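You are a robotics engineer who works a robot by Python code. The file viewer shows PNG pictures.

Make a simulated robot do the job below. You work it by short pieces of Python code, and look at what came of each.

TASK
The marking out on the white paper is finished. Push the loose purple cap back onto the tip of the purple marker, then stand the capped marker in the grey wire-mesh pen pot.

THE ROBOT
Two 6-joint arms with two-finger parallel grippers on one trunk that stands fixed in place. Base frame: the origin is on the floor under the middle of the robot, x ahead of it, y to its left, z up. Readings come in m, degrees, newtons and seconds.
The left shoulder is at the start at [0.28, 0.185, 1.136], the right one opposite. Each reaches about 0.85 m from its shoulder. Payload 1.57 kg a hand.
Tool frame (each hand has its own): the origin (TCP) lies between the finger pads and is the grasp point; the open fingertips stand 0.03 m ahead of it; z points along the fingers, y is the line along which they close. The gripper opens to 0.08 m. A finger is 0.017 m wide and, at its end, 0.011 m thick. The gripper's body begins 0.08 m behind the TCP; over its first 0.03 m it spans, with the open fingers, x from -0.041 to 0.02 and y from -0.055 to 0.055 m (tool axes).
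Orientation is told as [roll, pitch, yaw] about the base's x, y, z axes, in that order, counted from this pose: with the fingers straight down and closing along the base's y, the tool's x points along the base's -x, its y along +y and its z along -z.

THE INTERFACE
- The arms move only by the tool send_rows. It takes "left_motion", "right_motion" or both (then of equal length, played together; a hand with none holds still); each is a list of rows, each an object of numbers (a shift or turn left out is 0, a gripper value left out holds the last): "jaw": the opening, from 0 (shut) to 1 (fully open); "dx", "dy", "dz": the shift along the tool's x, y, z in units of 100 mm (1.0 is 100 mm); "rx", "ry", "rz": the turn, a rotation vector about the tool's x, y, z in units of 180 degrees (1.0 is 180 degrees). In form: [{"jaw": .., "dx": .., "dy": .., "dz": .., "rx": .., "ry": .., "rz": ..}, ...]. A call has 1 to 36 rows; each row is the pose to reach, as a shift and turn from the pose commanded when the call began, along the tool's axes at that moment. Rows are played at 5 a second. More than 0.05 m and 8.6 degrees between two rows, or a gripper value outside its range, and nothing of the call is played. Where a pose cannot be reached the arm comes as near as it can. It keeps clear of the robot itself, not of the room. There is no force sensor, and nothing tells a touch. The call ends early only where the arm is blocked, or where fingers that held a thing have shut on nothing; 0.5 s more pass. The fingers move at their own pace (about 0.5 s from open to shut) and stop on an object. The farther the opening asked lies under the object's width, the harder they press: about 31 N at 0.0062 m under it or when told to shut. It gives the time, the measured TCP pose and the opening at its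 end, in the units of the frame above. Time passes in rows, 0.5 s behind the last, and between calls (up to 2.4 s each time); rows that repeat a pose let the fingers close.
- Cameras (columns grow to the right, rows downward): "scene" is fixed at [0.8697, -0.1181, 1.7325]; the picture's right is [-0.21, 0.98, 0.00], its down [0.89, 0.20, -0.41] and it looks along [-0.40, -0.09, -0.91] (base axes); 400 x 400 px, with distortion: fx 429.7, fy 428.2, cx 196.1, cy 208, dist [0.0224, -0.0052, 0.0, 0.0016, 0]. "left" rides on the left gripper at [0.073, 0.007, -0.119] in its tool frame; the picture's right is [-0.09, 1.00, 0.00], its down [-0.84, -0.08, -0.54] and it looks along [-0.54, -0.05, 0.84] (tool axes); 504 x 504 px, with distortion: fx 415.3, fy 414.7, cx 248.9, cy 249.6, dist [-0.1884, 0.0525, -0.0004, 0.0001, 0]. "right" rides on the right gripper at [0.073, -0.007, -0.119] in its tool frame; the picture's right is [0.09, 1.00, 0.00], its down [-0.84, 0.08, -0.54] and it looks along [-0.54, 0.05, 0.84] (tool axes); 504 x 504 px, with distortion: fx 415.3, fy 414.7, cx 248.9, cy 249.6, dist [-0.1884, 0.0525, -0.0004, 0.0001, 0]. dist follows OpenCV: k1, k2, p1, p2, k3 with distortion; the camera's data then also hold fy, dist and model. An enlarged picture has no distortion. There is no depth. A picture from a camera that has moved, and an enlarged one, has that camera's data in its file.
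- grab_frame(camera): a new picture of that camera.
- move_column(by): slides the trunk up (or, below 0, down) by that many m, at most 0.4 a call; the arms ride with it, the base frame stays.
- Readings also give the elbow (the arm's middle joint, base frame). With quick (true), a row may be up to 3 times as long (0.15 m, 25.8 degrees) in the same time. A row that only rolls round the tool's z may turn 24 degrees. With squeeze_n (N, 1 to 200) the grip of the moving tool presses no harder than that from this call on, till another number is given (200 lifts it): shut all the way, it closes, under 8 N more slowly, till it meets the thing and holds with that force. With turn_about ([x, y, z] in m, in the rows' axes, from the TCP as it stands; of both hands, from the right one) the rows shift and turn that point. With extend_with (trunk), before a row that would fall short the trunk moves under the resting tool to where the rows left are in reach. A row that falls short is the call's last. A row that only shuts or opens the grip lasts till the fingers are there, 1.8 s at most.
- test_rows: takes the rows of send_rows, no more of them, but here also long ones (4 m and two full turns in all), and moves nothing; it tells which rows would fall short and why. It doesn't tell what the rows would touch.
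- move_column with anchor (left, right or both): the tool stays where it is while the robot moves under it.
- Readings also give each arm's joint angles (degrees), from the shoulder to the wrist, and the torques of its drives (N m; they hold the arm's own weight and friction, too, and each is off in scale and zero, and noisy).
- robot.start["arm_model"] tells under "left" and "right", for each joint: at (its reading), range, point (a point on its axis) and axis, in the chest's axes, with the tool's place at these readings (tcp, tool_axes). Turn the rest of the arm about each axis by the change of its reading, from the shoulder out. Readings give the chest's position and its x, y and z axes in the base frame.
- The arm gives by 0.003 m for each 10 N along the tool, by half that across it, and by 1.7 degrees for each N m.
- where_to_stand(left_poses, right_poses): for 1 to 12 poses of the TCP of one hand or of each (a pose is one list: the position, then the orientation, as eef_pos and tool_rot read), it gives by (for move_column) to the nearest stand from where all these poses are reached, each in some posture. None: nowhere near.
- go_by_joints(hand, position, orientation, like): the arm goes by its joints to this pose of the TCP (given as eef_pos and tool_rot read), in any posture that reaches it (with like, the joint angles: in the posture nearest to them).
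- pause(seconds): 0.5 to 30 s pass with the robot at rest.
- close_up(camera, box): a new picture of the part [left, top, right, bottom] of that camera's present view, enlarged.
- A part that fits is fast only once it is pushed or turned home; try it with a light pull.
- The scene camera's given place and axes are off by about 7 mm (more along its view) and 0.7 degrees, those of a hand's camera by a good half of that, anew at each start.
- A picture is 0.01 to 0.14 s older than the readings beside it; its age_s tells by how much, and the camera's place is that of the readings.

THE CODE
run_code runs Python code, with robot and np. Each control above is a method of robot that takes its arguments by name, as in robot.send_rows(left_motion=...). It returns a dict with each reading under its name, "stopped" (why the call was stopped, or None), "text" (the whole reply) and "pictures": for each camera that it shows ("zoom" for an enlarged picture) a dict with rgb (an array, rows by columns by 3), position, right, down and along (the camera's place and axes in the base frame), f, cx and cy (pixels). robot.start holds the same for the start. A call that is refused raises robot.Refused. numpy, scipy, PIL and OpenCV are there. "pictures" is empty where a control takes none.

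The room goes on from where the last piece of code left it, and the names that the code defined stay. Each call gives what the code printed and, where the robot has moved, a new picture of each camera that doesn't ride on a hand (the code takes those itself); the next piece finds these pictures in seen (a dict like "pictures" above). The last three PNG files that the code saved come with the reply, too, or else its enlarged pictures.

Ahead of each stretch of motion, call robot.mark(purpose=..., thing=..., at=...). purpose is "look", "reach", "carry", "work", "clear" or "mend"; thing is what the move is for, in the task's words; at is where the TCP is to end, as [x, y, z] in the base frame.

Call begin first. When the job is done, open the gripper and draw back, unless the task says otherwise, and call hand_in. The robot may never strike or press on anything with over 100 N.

Request:
begin()

```text
The code runs in /workdir/runs/start0.
clock: 0.0
left_eef_pos: [0.6094, 0.0209, 1.1697]
left_tool_rot: [0.0, 0.0, 0.0]
left_width: 0.0798
left_joint angles: [-26.7, 8.0, 0.0, 101.0, 0.0, 71.0, 26.7]
left_joint torques: [0.27, -7.62, -0.1, -5.58, 0.04, 0.3, -0.01]
left_elbow: [0.3547, 0.1489, 1.4576]
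right_eef_pos: [0.4343, -0.427, 1.1508]
right_tool_rot: [0.0, 0.0, -0.1]
right_width: 0.0802
right_joint angles: [57.4, -4.9, 0.0, 119.6, 0.0, 65.3, -57.4]
right_joint torques: [0.52, -5.21, 0.14, -5.33, 0.0, 0.02, -0.07]
right_elbow: [0.2841, -0.1913, 1.4642]
trunk travel left (down, up): [-0.731, 0.259]
chest position: [0.2803, -0.0004, 1.1359]
chest axes: [[1.0, -0.0002, -0.0001], [0.0002, 1.0, 0.0], [0.0001, 0.0, 1.0]]
at 0 s; pictures: scene
```

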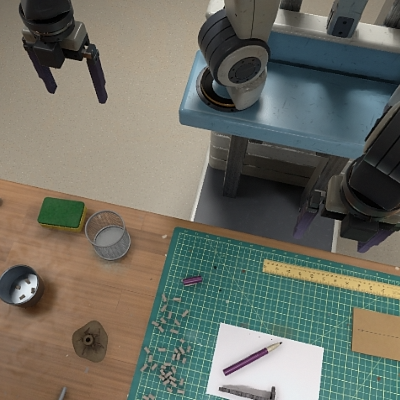

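```python
from PIL import Image
import json
def save(p,name,scale=1):
    im=Image.fromarray(np.asarray(p['rgb']).astype(np.uint8))
    if scale!=1: im=im.resize((int(im.width*scale),int(im.height*scale)),Image.LANCZOS)
    im.save(name)
print(robot.start.keys())
print(robot.start['arm_model'])
print({k:v for k,v in robot.start['pictures']['scene'].items() if k!='rgb'})
r=robot.grab_frame(camera='left'); L0=r['pictures']['left']; save(L0,'l0.png',2)
print(r['text'])
print({k:v for k,v in L0.items() if k!='rgb'})
r=robot.grab_frame(camera='right'); R0=r['pictures']['right']; save(R0,'r0.png',2)
S0=robot.start['pictures']['scene']; save(S0,'s0.png',2.5)
```

```text
dict_keys(['stopped', 'text', 'clock', 'left_eef_pos', 'left_tool_rot', 'left_width', 'left_joint angles', 'left_joint torques', 'left_elbow', 'right_eef_pos', 'right_tool_rot', 'right_width', 'right_joint angles', 'right_joint torques', 'right_elbow', 'trunk travel left (down, up)', 'chest position', 'chest axes', 'pictures', 'arm_model'])
{'left': {'at': [-26.69, 8.01, 0.0, 100.99, 0.0, 71.0, 26.68], 'range': [[-112.0, 112.0], [-18.0, 155.0], [0.0, 0.0], [2.0, 147.0], [-164.0, 164.0], [-115.0, 115.0], [-172.0, 172.0]], 'point': [[-0.0001, 0.185, -0.0999], [-0.0001, 0.185, 0.0001], [0.0122, 0.1789, 0.0977], [0.0722, 0.1487, 0.3206], [0.1613, 0.1039, 0.3238], [0.3287, 0.0197, 0.2593], [0.3287, 0.0197, 0.1893]], 'axis': [[-0.0001, 0.0, 1.0], [0.4492, 0.8934, 0.0], [0.0, 0.0, 0.0], [0.4492, 0.8934, 0.0], [-0.8448, 0.4247, 0.3255], [0.4492, 0.8934, 0.0], [-0.0001, 0.0, 1.0]], 'slides': [False, False, False, False, False, False, False], 'tcp': [0.3287, 0.0197, 0.0343], 'tool_axes': [[-1.0, 0.0003, -0.0001], [0.0003, 1.0, 0.0], [0.0001, 0.0, -1.0]]}, 'right': {'at': [57.42, -4.92, 0.0, 119.61, -0.01, 65.32, -57.4],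 'range': [[-112.0, 112.0], [-18.0, 155.0], [0.0, 0.0], [2.0, 147.0], [-164.0, 164.0], [-115.0, 115.0], [-172.0, 172.0]], 'point': [[-0.0001, -0.185, -0.0999], [-0.0001, -0.185, 0.0001], [-0.0046, -0.1778, 0.0983], [0.0038, -0.191, 0.3306], [0.0574, -0.2749, 0.3239], [0.1543, -0.4266, 0.2411], [0.1543, -0.4266, 0.1711]], 'axis': [[0.0001, 0.0, -1.0], [0.8426, 0.5385, 0.0], [0.0, 0.0, 0.0], [0.8426, 0.5385, 0.0], [0.4894, -0.7656, -0.4175], [0.8426, 0.5386, -0.0001], [0.0, -0.0001, -1.0]], 'slides': [False, False, False, False, False, False, False], 'tcp': [0.1543, -0.4266, 0.0161], 'tool_axes': [[-1.0, 0.0002, 0.0], [0.0002, 1.0, -0.0001], [0.0, -0.0001, -1.0]]}}
{'position': array([ 0.8697, -0.1181,  1.7325]), 'right': array([-0.2145,  0.9767,  0.    ]), 'down': array([ 0.8909,  0.1956, -0.4099]), 'along': array([-0.4004, -0.0879, -0.9121]), 'f': 429.7, 'cx': 196.1, 'cy': 208.0, 'fy': 428.2, 'dist': array([ 0.0224, -0.0052,  0.    ,  0.0016,  0.    ]), 'model': 'radial', 'age_s': 0.024}
taken
{'position': array([0.5344, 0.0272, 1.2888]), 'right': array([ 9.270e-02,  9.957e-01, -9.000e-04]), 'down': array([ 0.8367, -0.0774,  0.5422]), 'along': array([ 0.5398, -0.051 , -0.8403]), 'f': 415.3, 'cx': 248.9, 'cy': 249.6, 'fy': 414.7, 'dist': array([-1.884e-01,  5.250e-02, -4.000e-04,  1.000e-04,  0.000e+00]), 'model': 'radial', 'age_s': 0.04}
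at 0 s; pictures: l0.png, r0.png, s0.png
```

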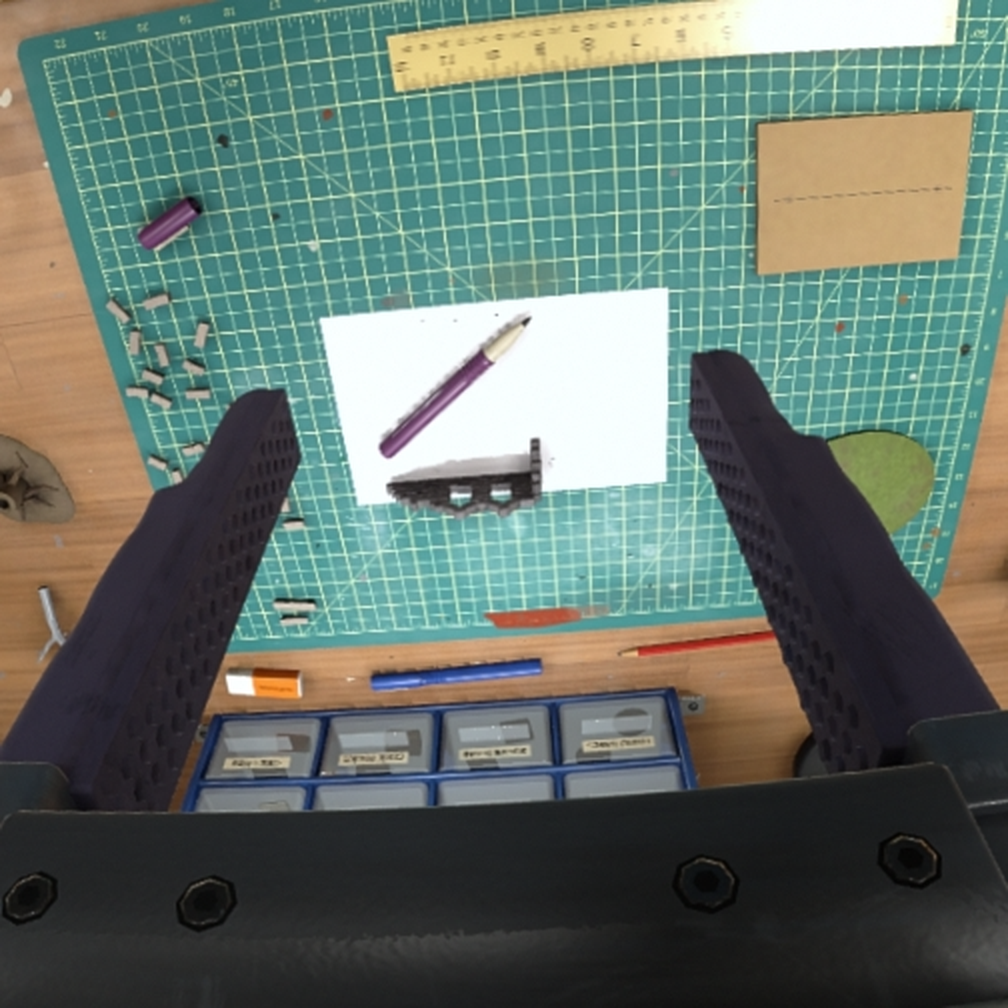

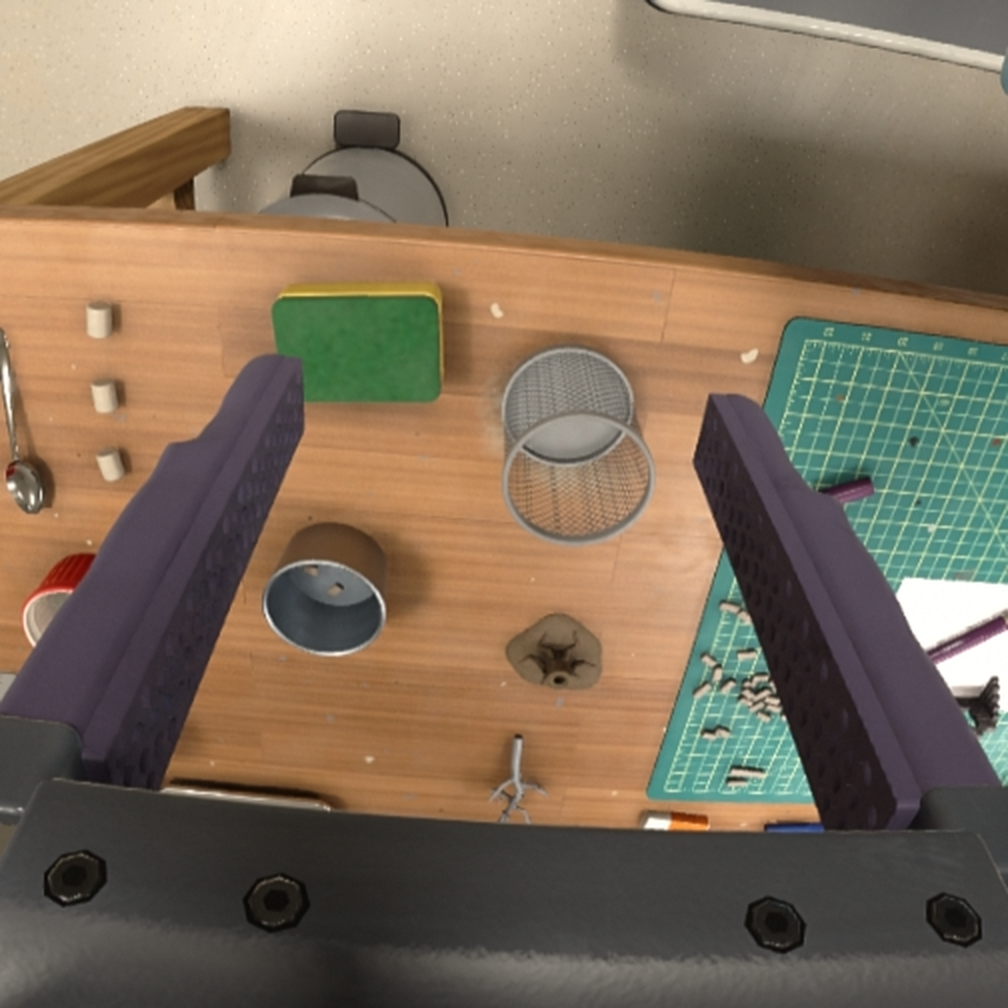

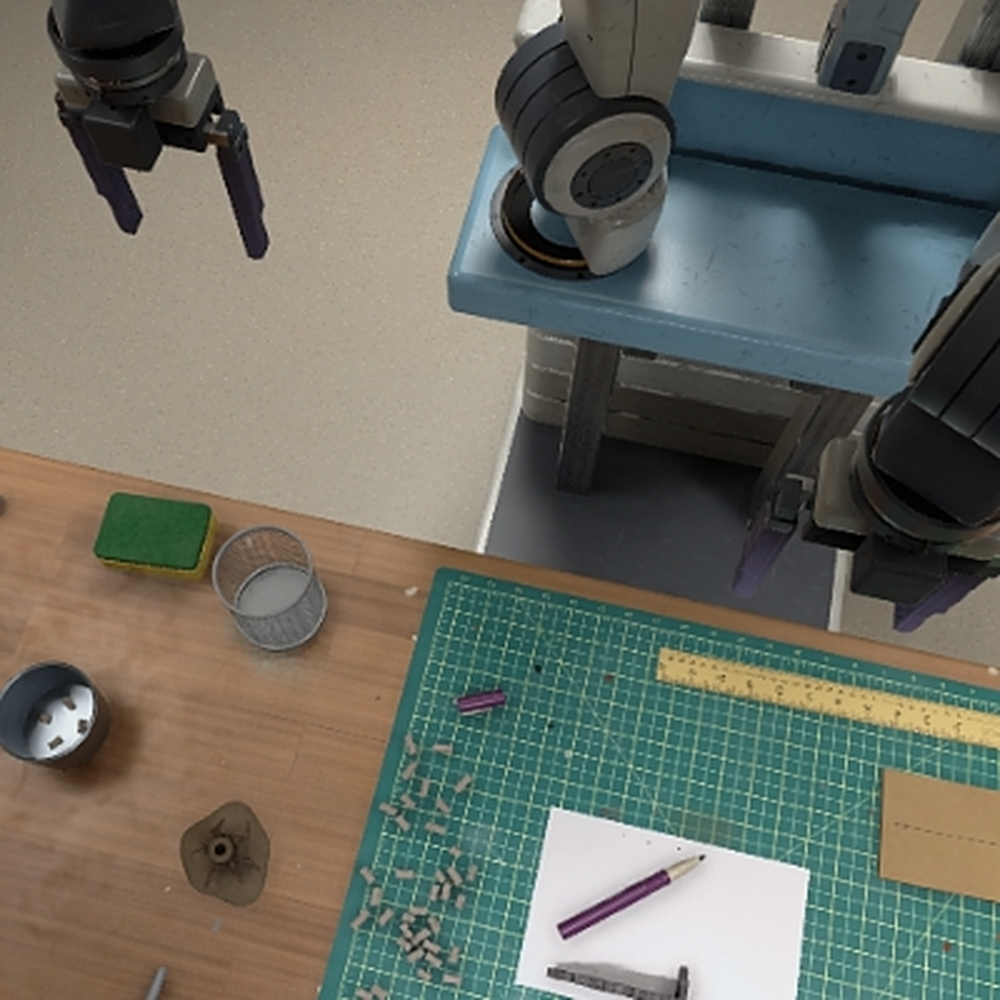

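```python
def zoom(cam,box,name=None,scale=None):
    r=robot.close_up(camera=cam,box=box); p=r['pictures']['zoom']
    if name:
        h,w=p['rgb'].shape[:2]
        save(p,name,scale or 1)
    return p
ZLc=zoom('left',[43,70,127,154],'a.png',2)
print({k:v for k,v in ZLc.items() if k!='rgb'},ZLc['rgb'].shape)
ZLm=zoom('left',[170,140,296,266],'b.png',2)
ZSc=zoom('scene',[160,248,226,314],'c.png',2)
print({k:v for k,v in ZSc.items() if k!='rgb'},ZSc['rgb'].shape)
```

```text
{'position': array([0.5344, 0.0272, 1.2888]), 'right': array([ 9.270e-02,  9.957e-01, -9.000e-04]), 'down': array([ 0.8367, -0.0774,  0.5422]), 'along': array([ 0.5398, -0.051 , -0.8403]), 'f': 2107.7, 'cx': 1139.4, 'cy': 998.6, 'age_s': 0.04} (504, 504, 3)
{'position': array([ 0.8697, -0.1181,  1.7325]), 'right': array([-0.2145,  0.9767,  0.    ]), 'down': array([ 0.8909,  0.1956, -0.4099]), 'along': array([-0.4004, -0.0879, -0.9121]), 'f': 2598.6, 'cx': 218.9, 'cy': -242.5, 'age_s': 0.024} (400, 400, 3)
at 0 s; pictures: a.png, b.png, c.png
```

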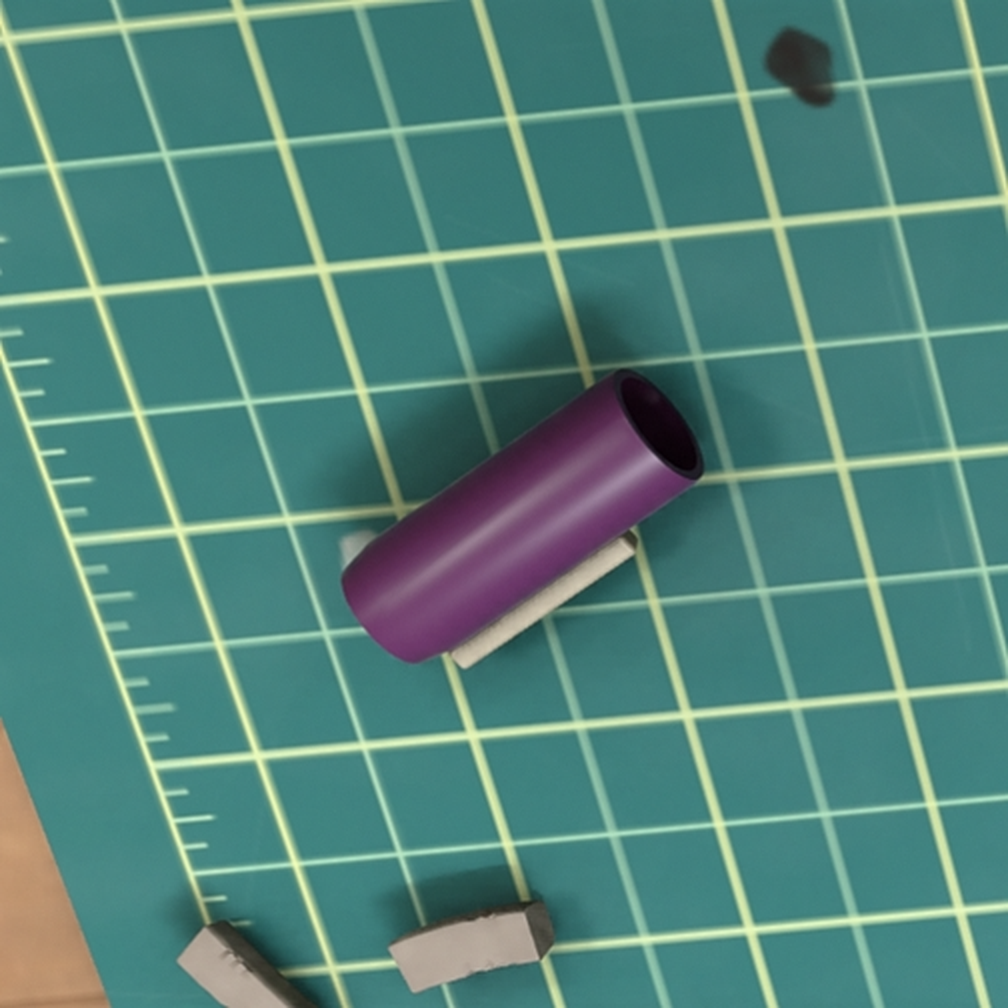

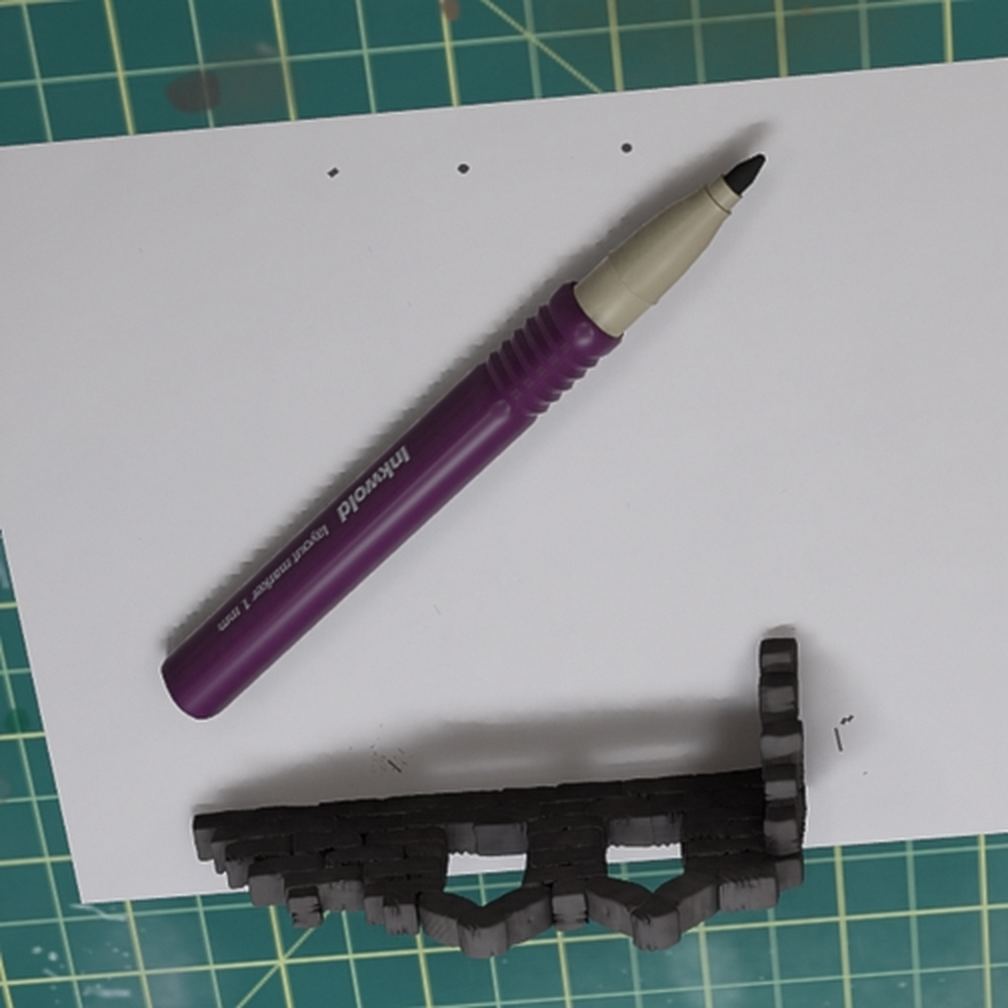

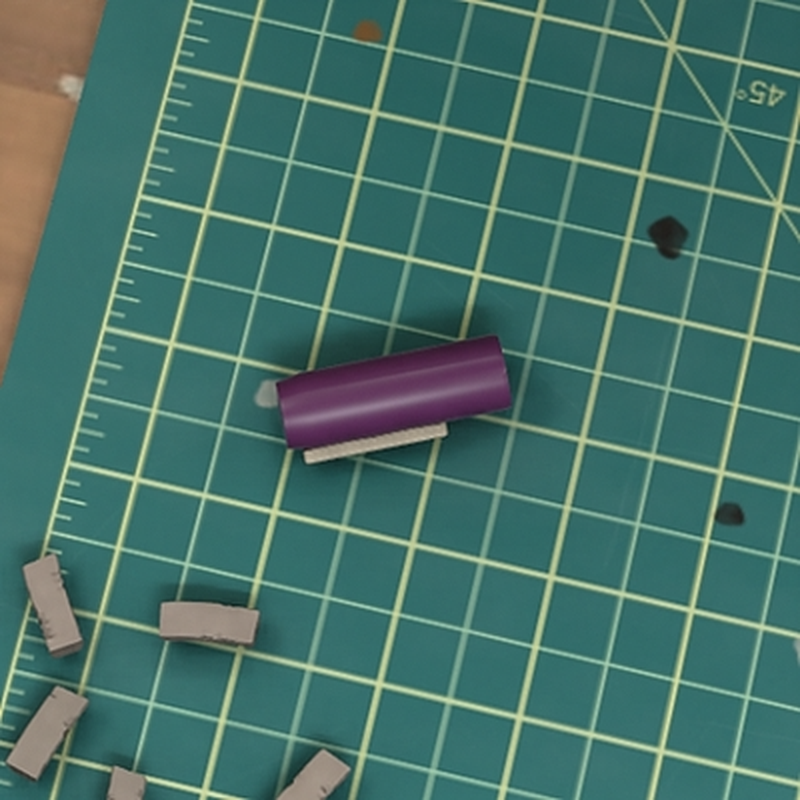

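```python
ZSm=zoom('scene',[210,320,290,400],'a.png',2.5)
ZSp=zoom('scene',[73,200,143,270],'b.png',2.5)
ZRp=zoom('right',[226,160,352,286],'c.png',2)
```

```text
at 0 s; pictures: a.png, b.png, c.png
```

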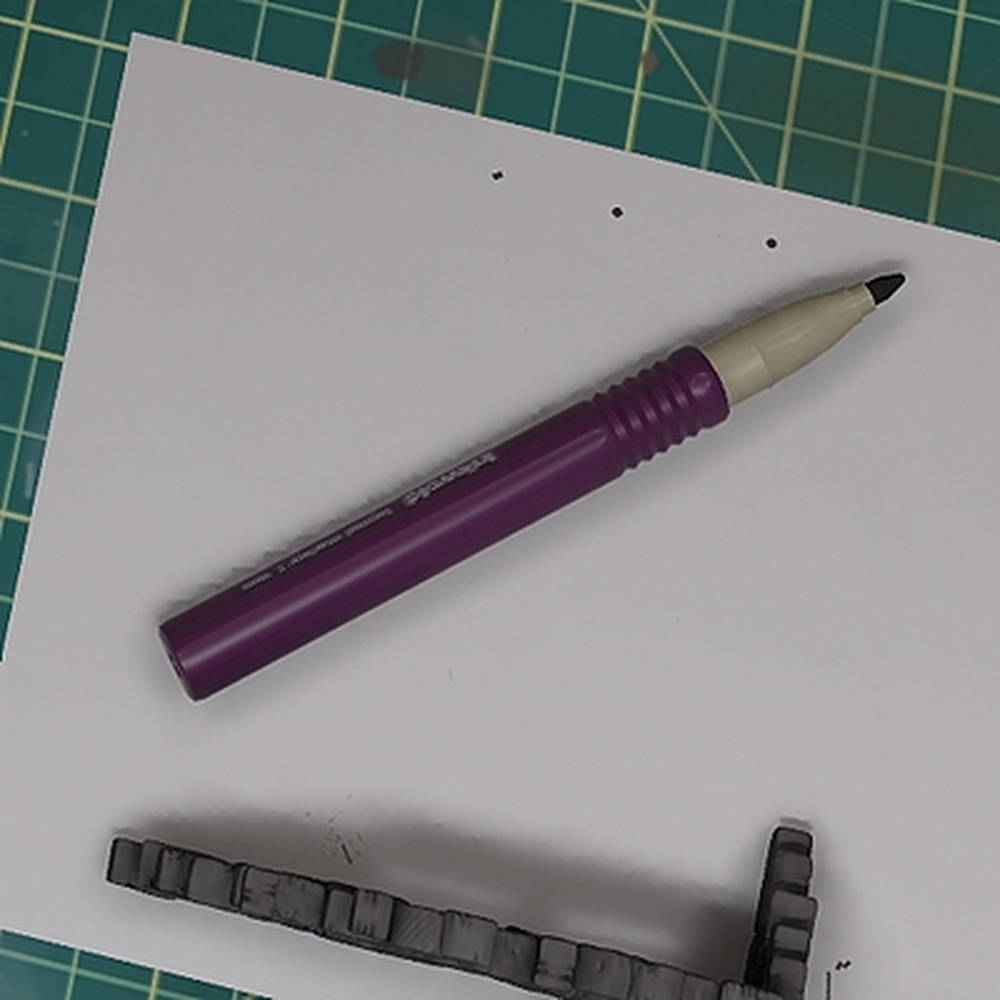

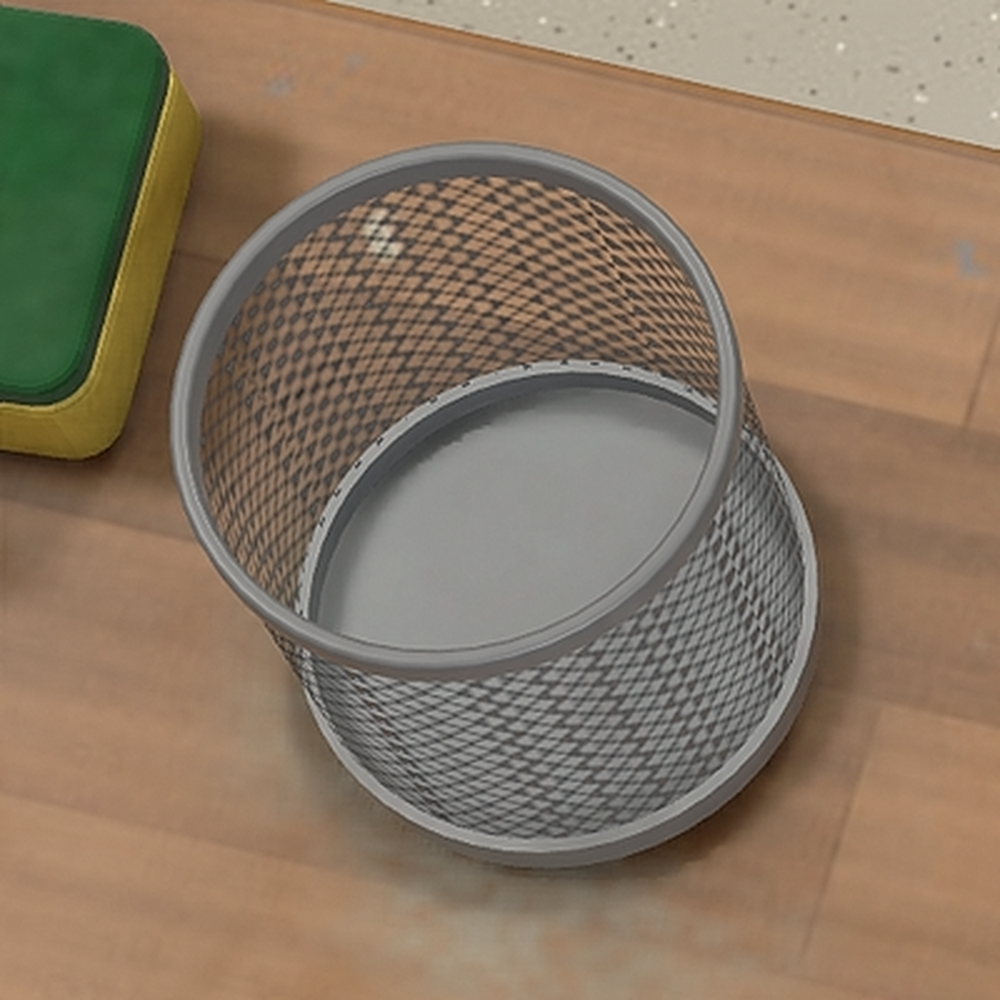

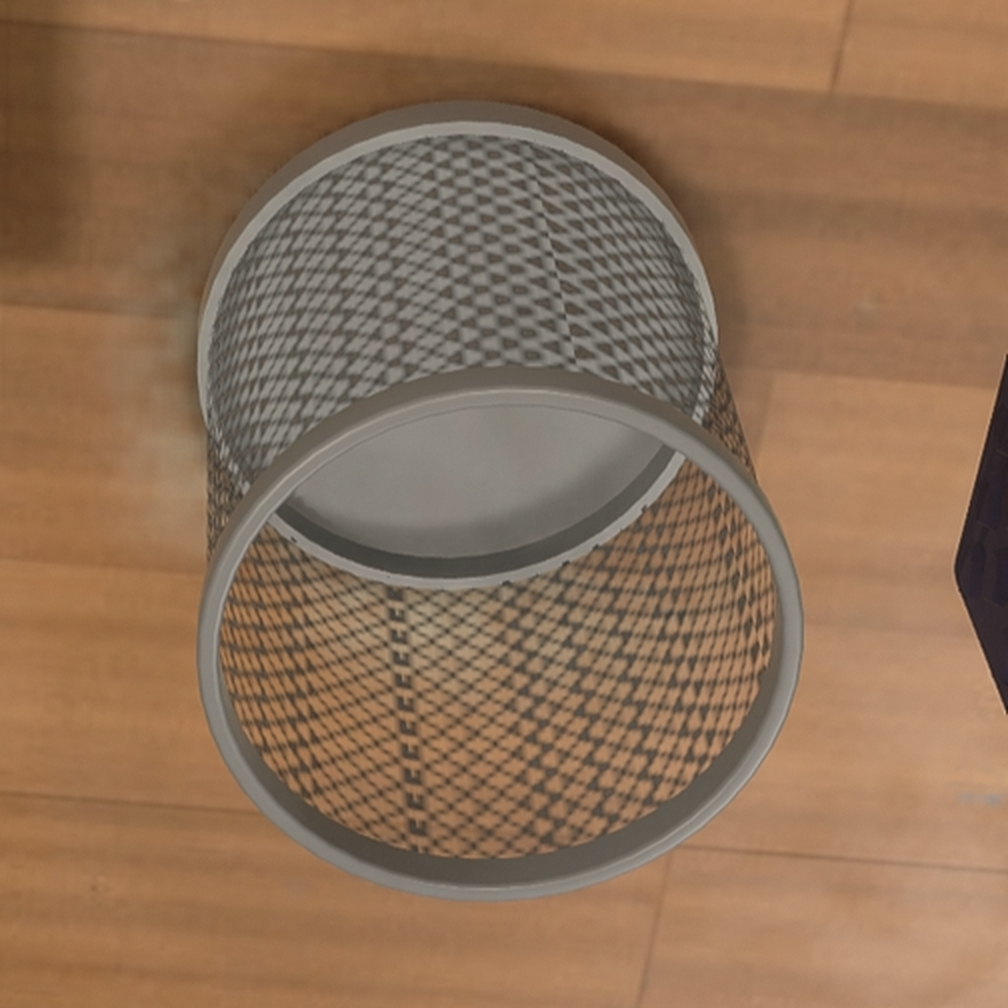

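```python
import cv2
from scipy.spatial.transform import Rotation as Rot
from scipy.optimize import least_squares
np.set_printoptions(precision=4,suppress=True,linewidth=160)
def camR(p):
    M=np.array([p['right'],p['down'],p['along']]).T
    u,s,vt=np.linalg.svd(M); return u@vt
def nrm(p,uv,s=1):
    # uv in a picture displayed at scale s (edge-origin coordinates)
    u=uv[0]/s; v=uv[1]/s
    fy=p.get('fy',p['f'])
    if 'dist' in p and p['dist'] is not None:
        K=np.array([[p['f'],0,p['cx']],[0,fy,p['cy']],[0,0,1]])
        x,y=cv2.undistortPointsIter(np.array([[[u,v]]],float),K,np.array(p['dist'],float),None,None,(3,100,1e-9)).ravel()
    else:
        x=(u-p['cx'])/p['f']; y=(v-p['cy'])/fy
    return np.array([x,y,1.])
def ray(p,uv,s=1):
    d=camR(p)@nrm(p,uv,s); return np.array(p['position']),d/np.linalg.norm(d)
def tri(*rays):
    A=np.zeros((3,3));b=np.zeros(3)
    for o,d in rays:
        P=np.eye(3)-np.outer(d,d);A+=P;b+=P@o
    x=np.linalg.solve(A,b)
    return x,[round(float(np.linalg.norm((np.eye(3)-np.outer(d,d))@(x-o))),4) for o,d in rays]
def onz(r,z):
    o,d=r; return o+d*(z-o[2])/d[2]
def proj(p,X,s=1):
    X=np.atleast_2d(X); c=(X-np.array(p['position']))@camR(p)
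    x=c[:,0]/c[:,2];y=c[:,1]/c[:,2]
    if 'dist' in p and p['dist'] is not None:
        k1,k2,p1,p2,k3=p['dist'];r2=x*x+y*y;k=1+k1*r2+k2*r2*r2+k3*r2**3
        x,y=x*k+2*p1*x*y+p2*(r2+2*x*x),y*k+p1*(r2+2*y*y)+2*p2*x*y
    return np.c_[x*p['f']+p['cx'],y*p.get('fy',p['f'])+p['cy']]*s
for n,a,b in [('dot1',(333,173),(497,176)),('dot2',(463,169),(617,212)),('dot3',(627,148),(771,243)),('tip',(764,156),(904,277)),('scr',(396,767),(348,855)),('mk',(847,720),(843,965)),('walltop1',(484,940),(270,896)),('walltop2',(655,932),(467,938))]:
    print(n,tri(ray(ZLm,a,2),ray(ZSm,b,2.5)))
print('blot',tri(ray(ZLc,(800,62),2),ray(ZSc,(668,236),2)))
print('blot3',tri(ray(ZLc,(800,62),2),ray(R0,(913,441),2)),tri(ray(ZSc,(668,236),2),ray(R0,(913,441),2)))
print('pot top',tri(ray(ZSp,(456,405),2.5),ray(ZRp,(500,640),2)))
print('pot bottom',tri(ray(ZSp,(558,605),2.5),ray(ZRp,(458,354),2)))
```

```text
dot1 (array([ 0.7178, -0.0367,  0.7893]), [0.0018, 0.0018])
dot2 (array([ 0.7192, -0.0159,  0.7887]), [0.0018, 0.0018])
dot3 (array([0.7185, 0.0105, 0.7875]), [0.0017, 0.0017])
tip (array([0.72  , 0.0323, 0.7924]), [0.0018, 0.0018])
scr (array([ 0.8283, -0.042 ,  0.7892]), [0.001, 0.001])
mk (array([0.8273, 0.0388, 0.7869]), [0.0009, 0.0009])
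walltop1 (array([ 0.8419, -0.0411,  0.8199]), [0.0137, 0.0137])
walltop2 (array([ 0.8407, -0.0109,  0.8239]), [0.0132, 0.0132])
blot (array([ 0.5914, -0.1366,  0.795 ]), [0.002, 0.002])
blot3 (array([ 0.5892, -0.1347,  0.8056]), [0.0001, 0.0001]) (array([ 0.5929, -0.1334,  0.8006]), [0.0021, 0.0021])
pot top (array([ 0.5878, -0.3724,  0.8957]), [0.0026, 0.0026])
pot bottom (array([ 0.5881, -0.3723,  0.8097]), [0.003, 0.003])
at 0 s; pictures: none, as the robot has not moved
```

```python
def ortho(p,z,x0,x1,y0,y1,res):
    xs=np.arange(x0,x1,res);ys=np.arange(y0,y1,res)
    Y,X=np.meshgrid(ys,xs)
    P=np.c_[X.ravel(),Y.ravel(),np.full(X.size,z)]
    uv=proj(p,P).astype(np.float32)
    return cv2.remap(np.asarray(p['rgb']).astype(np.uint8),uv[:,0].reshape(X.shape)-0.5,uv[:,1].reshape(X.shape)-0.5,cv2.INTER_LINEAR)
def tiles(cam,boxes): return [zoom(cam,b) for b in boxes]
TS=tiles('scene',[[130,220,230,320],[120,300,220,400],[215,225,315,325],[300,240,400,340],[300,300,400,400],[210,300,310,400]])
TL=tiles('left',[[0,0,168,168],[168,0,336,168],[336,0,504,168],[0,160,168,328],[168,160,336,328],[336,160,504,328]])
TR=tiles('right',[[378,150,504,276],[378,230,504,356],[310,280,436,406]])
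def mosaic(T,z,*a):
    out=None
    for p in T:
        o=ortho(p,z,*a)
        if out is None: out=o
        else:
            m=cv2.erode((o.sum(2)>0).astype(np.uint8),np.ones((3,3)))>0; out[m]=o[m]
    return out
for n,T in (('a',TS),('b',TL),('c',TR)):
    Image.fromarray(mosaic(T,0.80,0.48,0.98,-0.26,0.40,0.0005)).save(n+'.png')
```

```text
at 0 s; pictures: a.png, b.png, c.png
```

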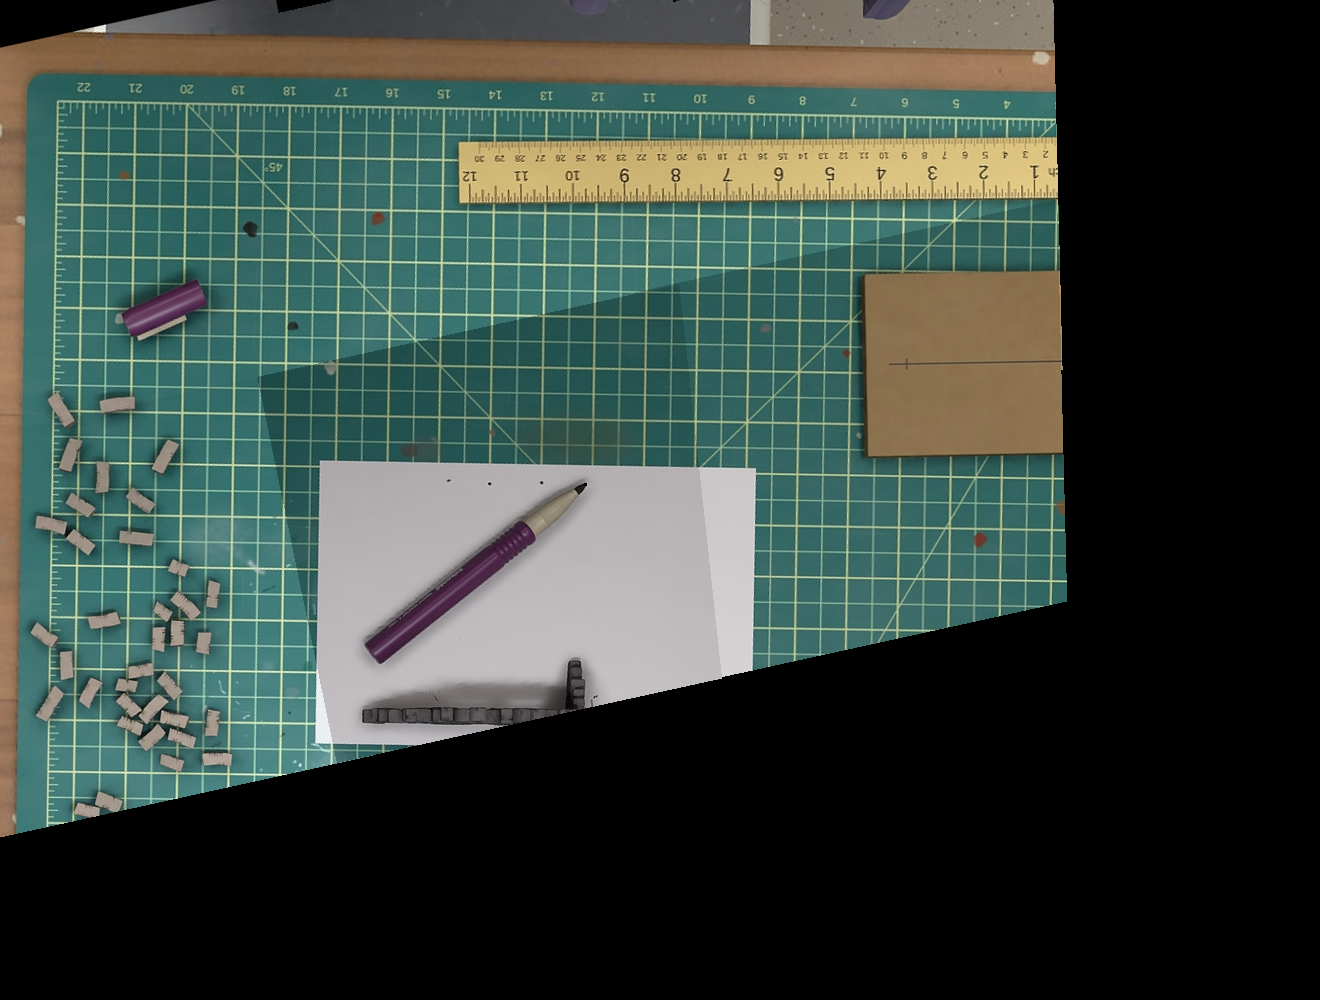

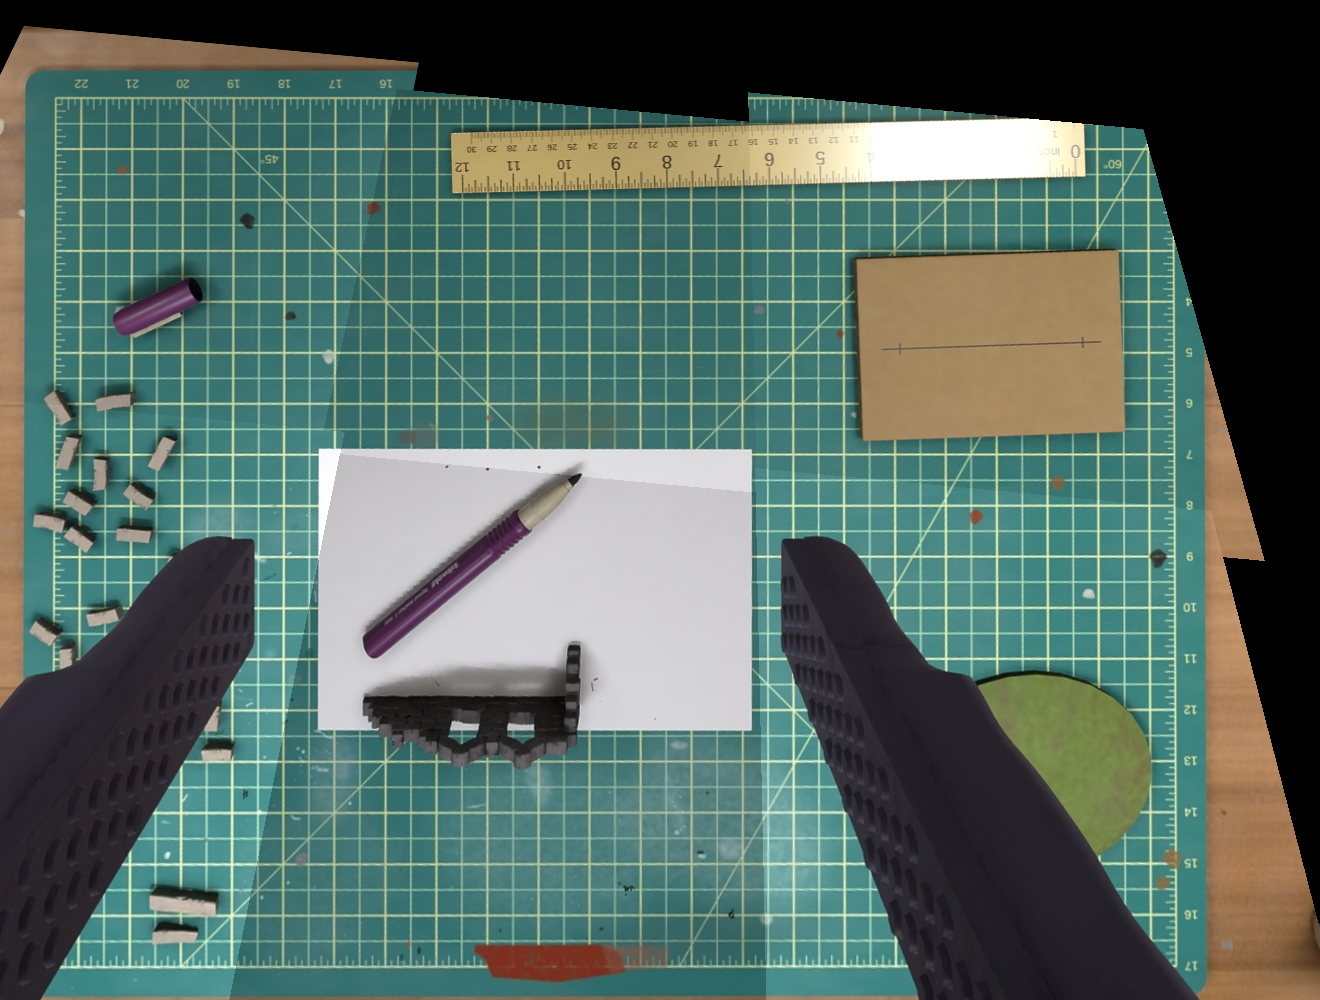

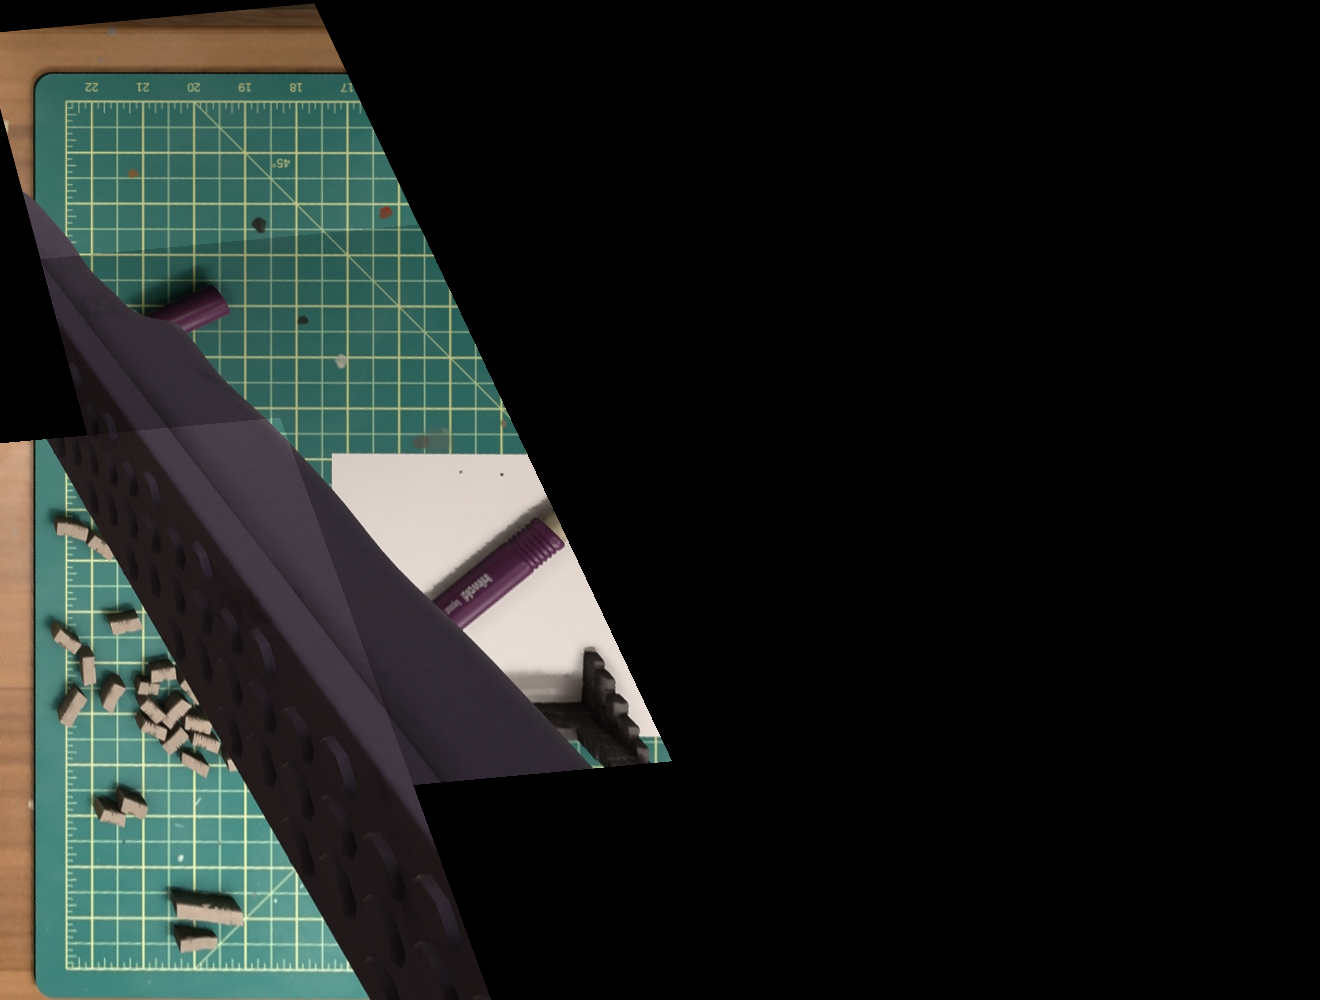

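```python
INCH=0.0254
def withpose(p,C,Rm):
    q=dict(p); q['position']=np.array(C); q['right'],q['down'],q['along']=Rm[:,0],Rm[:,1],Rm[:,2]; return q
def detect(p,pred,z,half=0.0075):
    # pred(i,j)->xy ; returns list (i,j,xn,yn,f)
    out=[];h,w=p['rgb'].shape[:2];res=0.00015
    for i in range(1,17):
        for j in range(0,22):
            x,y=pred(i,j)
            c=np.array([[x+a*half,y+b*half,z] for a in(-1,1) for b in(-1,1)])
            if ((c-p['position'])@p['along']).min()<0.03: continue
            uv=proj(p,c)
            if uv.min()<2 or uv[:,0].max()>w-2 or uv[:,1].max()>h-2: continue
            o=ortho(p,z,x-half,x+half,y-half,y+half,res).astype(float)
            green=((o[...,1]>o[...,0]*1.02)&(o[...,1]>30)).mean()
            if green<0.95: continue
            g=o[...,0]; ok=True; cs=[]
            for ax in (1,0):
                pr=np.median(g,axis=ax); pr=pr-np.median(pr); k=pr.argmax()
                if pr[k]<25 or k<12 or k>len(pr)-13: ok=False;break
                ww=np.clip(pr[k-12:k+13]-0.3*pr[k],0,None); cs.append((ww*np.arange(k-12,k+13)).sum()/ww.sum())
            if not ok: continue
            P=np.array([x-half+cs[0]*res,y-half+cs[1]*res,z]); cc=(P-p['position'])@camR(p)
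            out.append((i,j,cc[0]/cc[2],cc[1]/cc[2],p['f']))
    return out
def aff(pts):
    A=np.array([[i,j,1] for i,j,_,_ in pts],float); B=np.array([[0.48+v*0.0005,-0.26+u*0.0005] for _,_,u,v in pts])
    M=np.linalg.lstsq(A,B,rcond=None)[0]; return lambda i,j: np.array([i,j,1])@M
pS=aff([(0,0,83,101),(0,18,1007,120),(13,2,177,773),(9,18,1005,581)])
pL=aff([(0,0,81,98),(17,2,183,966),(17,21,1150,966),(2,21,1148,199)])
pR=aff([(0,0,92,101),(0,5,347,101),(17,0,92,969),(17,5,348,969)])
DS=np.array(sum([detect(p,pS,0.8) for p in TS],[]));DL=np.array(sum([detect(p,pL,0.8) for p in TL],[]));DR=np.array(sum([detect(p,pR,0.8) for p in TR],[]))
print(len(DS),len(DL),len(DR))
MAT=np.array([0.530,-0.218,0.802,0.0])
def matP(D,m):
    c,s=np.cos(m[3]),np.sin(m[3]); a=D[:,0]*INCH;b=D[:,1]*INCH
    return np.c_[m[0]+c*a-s*b,m[1]+s*a+c*b,np.full(len(D),m[2])]
def pnp(D,p,m):
    P=matP(D,m);R0_=camR(p);C0=np.array(p['position'])
    def f(v):
        c=(P-C0-v[:3])@(Rot.from_rotvec(v[3:]).as_matrix()@R0_)
        return ((c[:,:2]/c[:,2:]-D[:,2:4])*D[:,4:5]).ravel()
    s=least_squares(f,np.zeros(6),loss='soft_l1',f_scale=0.3)
    return C0+s.x[:3],Rot.from_rotvec(s.x[3:]).as_matrix()@R0_,s
for n,D,p in (('S',DS,TS[0]),('L',DL,TL[0]),('R',DR,TR[0])):
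    C,Rm,s=pnp(D,p,MAT); print(n,s.x[:3]*1000,np.degrees(s.x[3:]),np.median(abs(s.fun)),np.percentile(abs(s.fun),95))
```

```text
136 177 56
S [-9.7007 -6.3089 -9.3959] [ 0.6308 -0.1709  0.8352] 0.05999227809622114 0.14281544713288427
L [4.2273 0.7109 1.9895] [0.0829 0.3703 0.011 ] 0.06755004444668752 0.17517187714723842
R [ 0.2918 -0.6563  1.503 ] [-0.271   0.0388 -0.0067] 0.06226110258112783 0.15996140092710584
at 0 s; pictures: none, as the robot has not moved
```

```python
CS,RS,_=pnp(DS,TS[0],MAT);CL,RL,_=pnp(DL,TL[0],MAT);CR,RR,_=pnp(DR,TR[0],MAT)
fS=lambda p:withpose(p,CS,RS); fL=lambda p:withpose(p,CL,RL); fR=lambda p:withpose(p,CR,RR)
for n,a,b in [('dot1',(333,173),(497,176)),('dot2',(463,169),(617,212)),('dot3',(627,148),(771,243)),('tip',(764,156),(904,277)),('scr',(396,767),(348,855)),('mk',(847,720),(843,965)),('walltop1',(484,940),(465,938)),('walltop2',(655,932),(655,985)),('wall end',(205,845),(124,862)),('wing',(779,658),(793,840))]:
    print(n,tri(ray(fL(ZLm),a,2),ray(fS(ZSm),b,2.5)))
print('pot top',tri(ray(fS(ZSp),(456,405),2.5),ray(fR(ZRp),(500,640),2)))
print('pot bottom',tri(ray(fS(ZSp),(558,605),2.5),ray(fR(ZRp),(458,354),2)))
FL1=zoom('left',[80,170,180,270]);FL2=zoom('left',[320,155,420,255]);FR1=zoom('right',[80,155,180,255]);FR2=zoom('right',[320,175,420,275])
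Image.fromarray(np.vstack([np.hstack([FL1['rgb'],FL2['rgb']]),np.hstack([FR1['rgb'],FR2['rgb']])]).astype(np.uint8)).point(lambda v:int(255*(v/255)**0.6)).save('a.png')
G=zoom('scene',[10,0,130,120],'b.png',2.5)
```

```text
dot1 (array([ 0.7137, -0.0353,  0.8021]), [0.0, 0.0])
dot2 (array([ 0.7149, -0.015 ,  0.8024]), [0.0, 0.0])
dot3 (array([0.7139, 0.0108, 0.8022]), [0.0001, 0.0001])
tip (array([0.7151, 0.0319, 0.808 ]), [0.0, 0.0])
scr (array([ 0.8214, -0.0396,  0.8022]), [0.0, 0.0])
mk (array([0.8193, 0.0391, 0.8023]), [0.0, 0.0])
walltop1 (array([ 0.8306, -0.0239,  0.845 ]), [0.0003, 0.0003])
walltop2 (array([0.8304, 0.0044, 0.8469]), [0.0002, 0.0002])
wall end (array([ 0.8307, -0.0741,  0.8079]), [0.0, 0.0])
wing (array([0.8035, 0.028 , 0.8068]), [0.0002, 0.0002])
pot top (array([ 0.5888, -0.3724,  0.8934]), [0.0004, 0.0004])
pot bottom (array([ 0.5888, -0.3723,  0.8063]), [0.0004, 0.0004])
at 0 s; pictures: a.png, b.png
```

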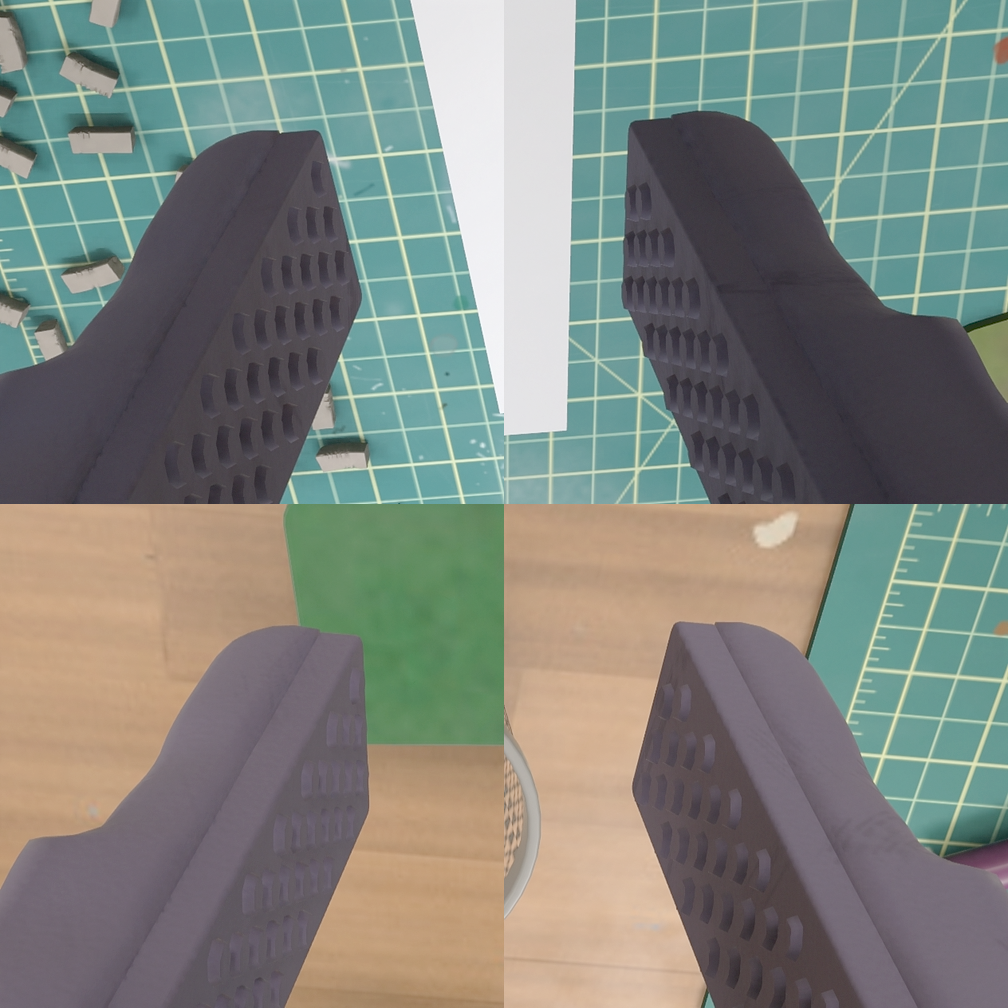

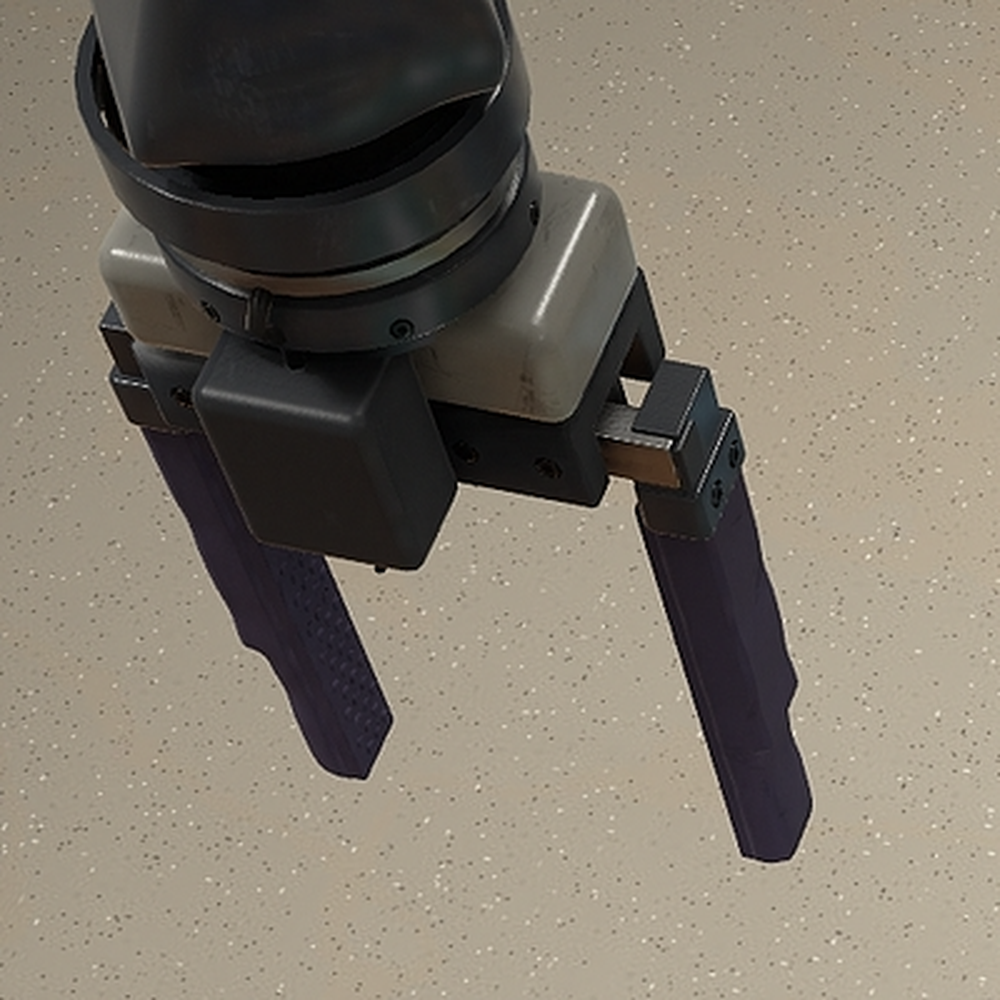

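```python
RB=np.diag([-1.,1,-1])
def toolR(rpy): return Rot.from_euler('xyz',rpy,degrees=True).as_matrix()@RB
def rpy_of(Rm): return Rot.from_matrix(Rm@RB).as_euler('xyz',degrees=True)
st=robot.start
print(tri(ray(fS(G),(393,719),2.5),ray(fR(FR1),(361,134))))
print(tri(ray(fS(G),(366,778),2.5),ray(fR(FR1),(369,303))))
print(tri(ray(fS(G),(742,854),2.5),ray(fR(FR2),(129,290))))
print(st['right_eef_pos'],st['left_eef_pos'],st['right_tool_rot'],st['left_tool_rot'])
for h,ff,obs in (('left',fL,[(FL1,(319,131),(1,-1)),(FL1,(362,299),(-1,-1)),(FL2,(127,121),(1,1)),(FL2,(118,297),(-1,1))]),('right',fR,[(FR1,(361,134),(1,-1)),(FR1,(369,303),(-1,-1)),(FR2,(173,118),(1,1)),(FR2,(129,290),(-1,1))])):
    Rt=toolR(st[h+'_tool_rot']);Pt=np.array(st[h+'_eef_pos'])
    def f(v): return np.concatenate([proj(ff(p),Pt+v[:3]+Rt@np.array([sx*v[3],sy*0.04,0.03]))[0]-uv for p,uv,(sx,sy) in obs])
    s=least_squares(f,[0,0,0,0.0085]); print(h,s.x*1000,s.fun)
```

```text
(array([ 0.4297, -0.4676,  1.1214]), [0.0001, 0.0001])
(array([ 0.4454, -0.4676,  1.1215]), [0.0, 0.0])
(array([ 0.4459, -0.386 ,  1.1219]), [0.0002, 0.0002])
[0.4343, -0.427, 1.1508] [0.6094, 0.0209, 1.1697] [0.0, 0.0, -0.1] [0.0, 0.0, 0.0]
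left [ 1.3694 -1.4045  2.5659  8.0029] [ 0.0513 -0.7225 -0.1353 -0.1939 -1.2422  0.6349  1.3895  0.2697]
right [1.969  0.0042 3.6167 7.9471] [ 0.5239 -1.4879 -0.7248  3.6891 -0.4315  1.4221  0.6298 -3.6535]
at 0 s; pictures: none, as the robot has not moved
```

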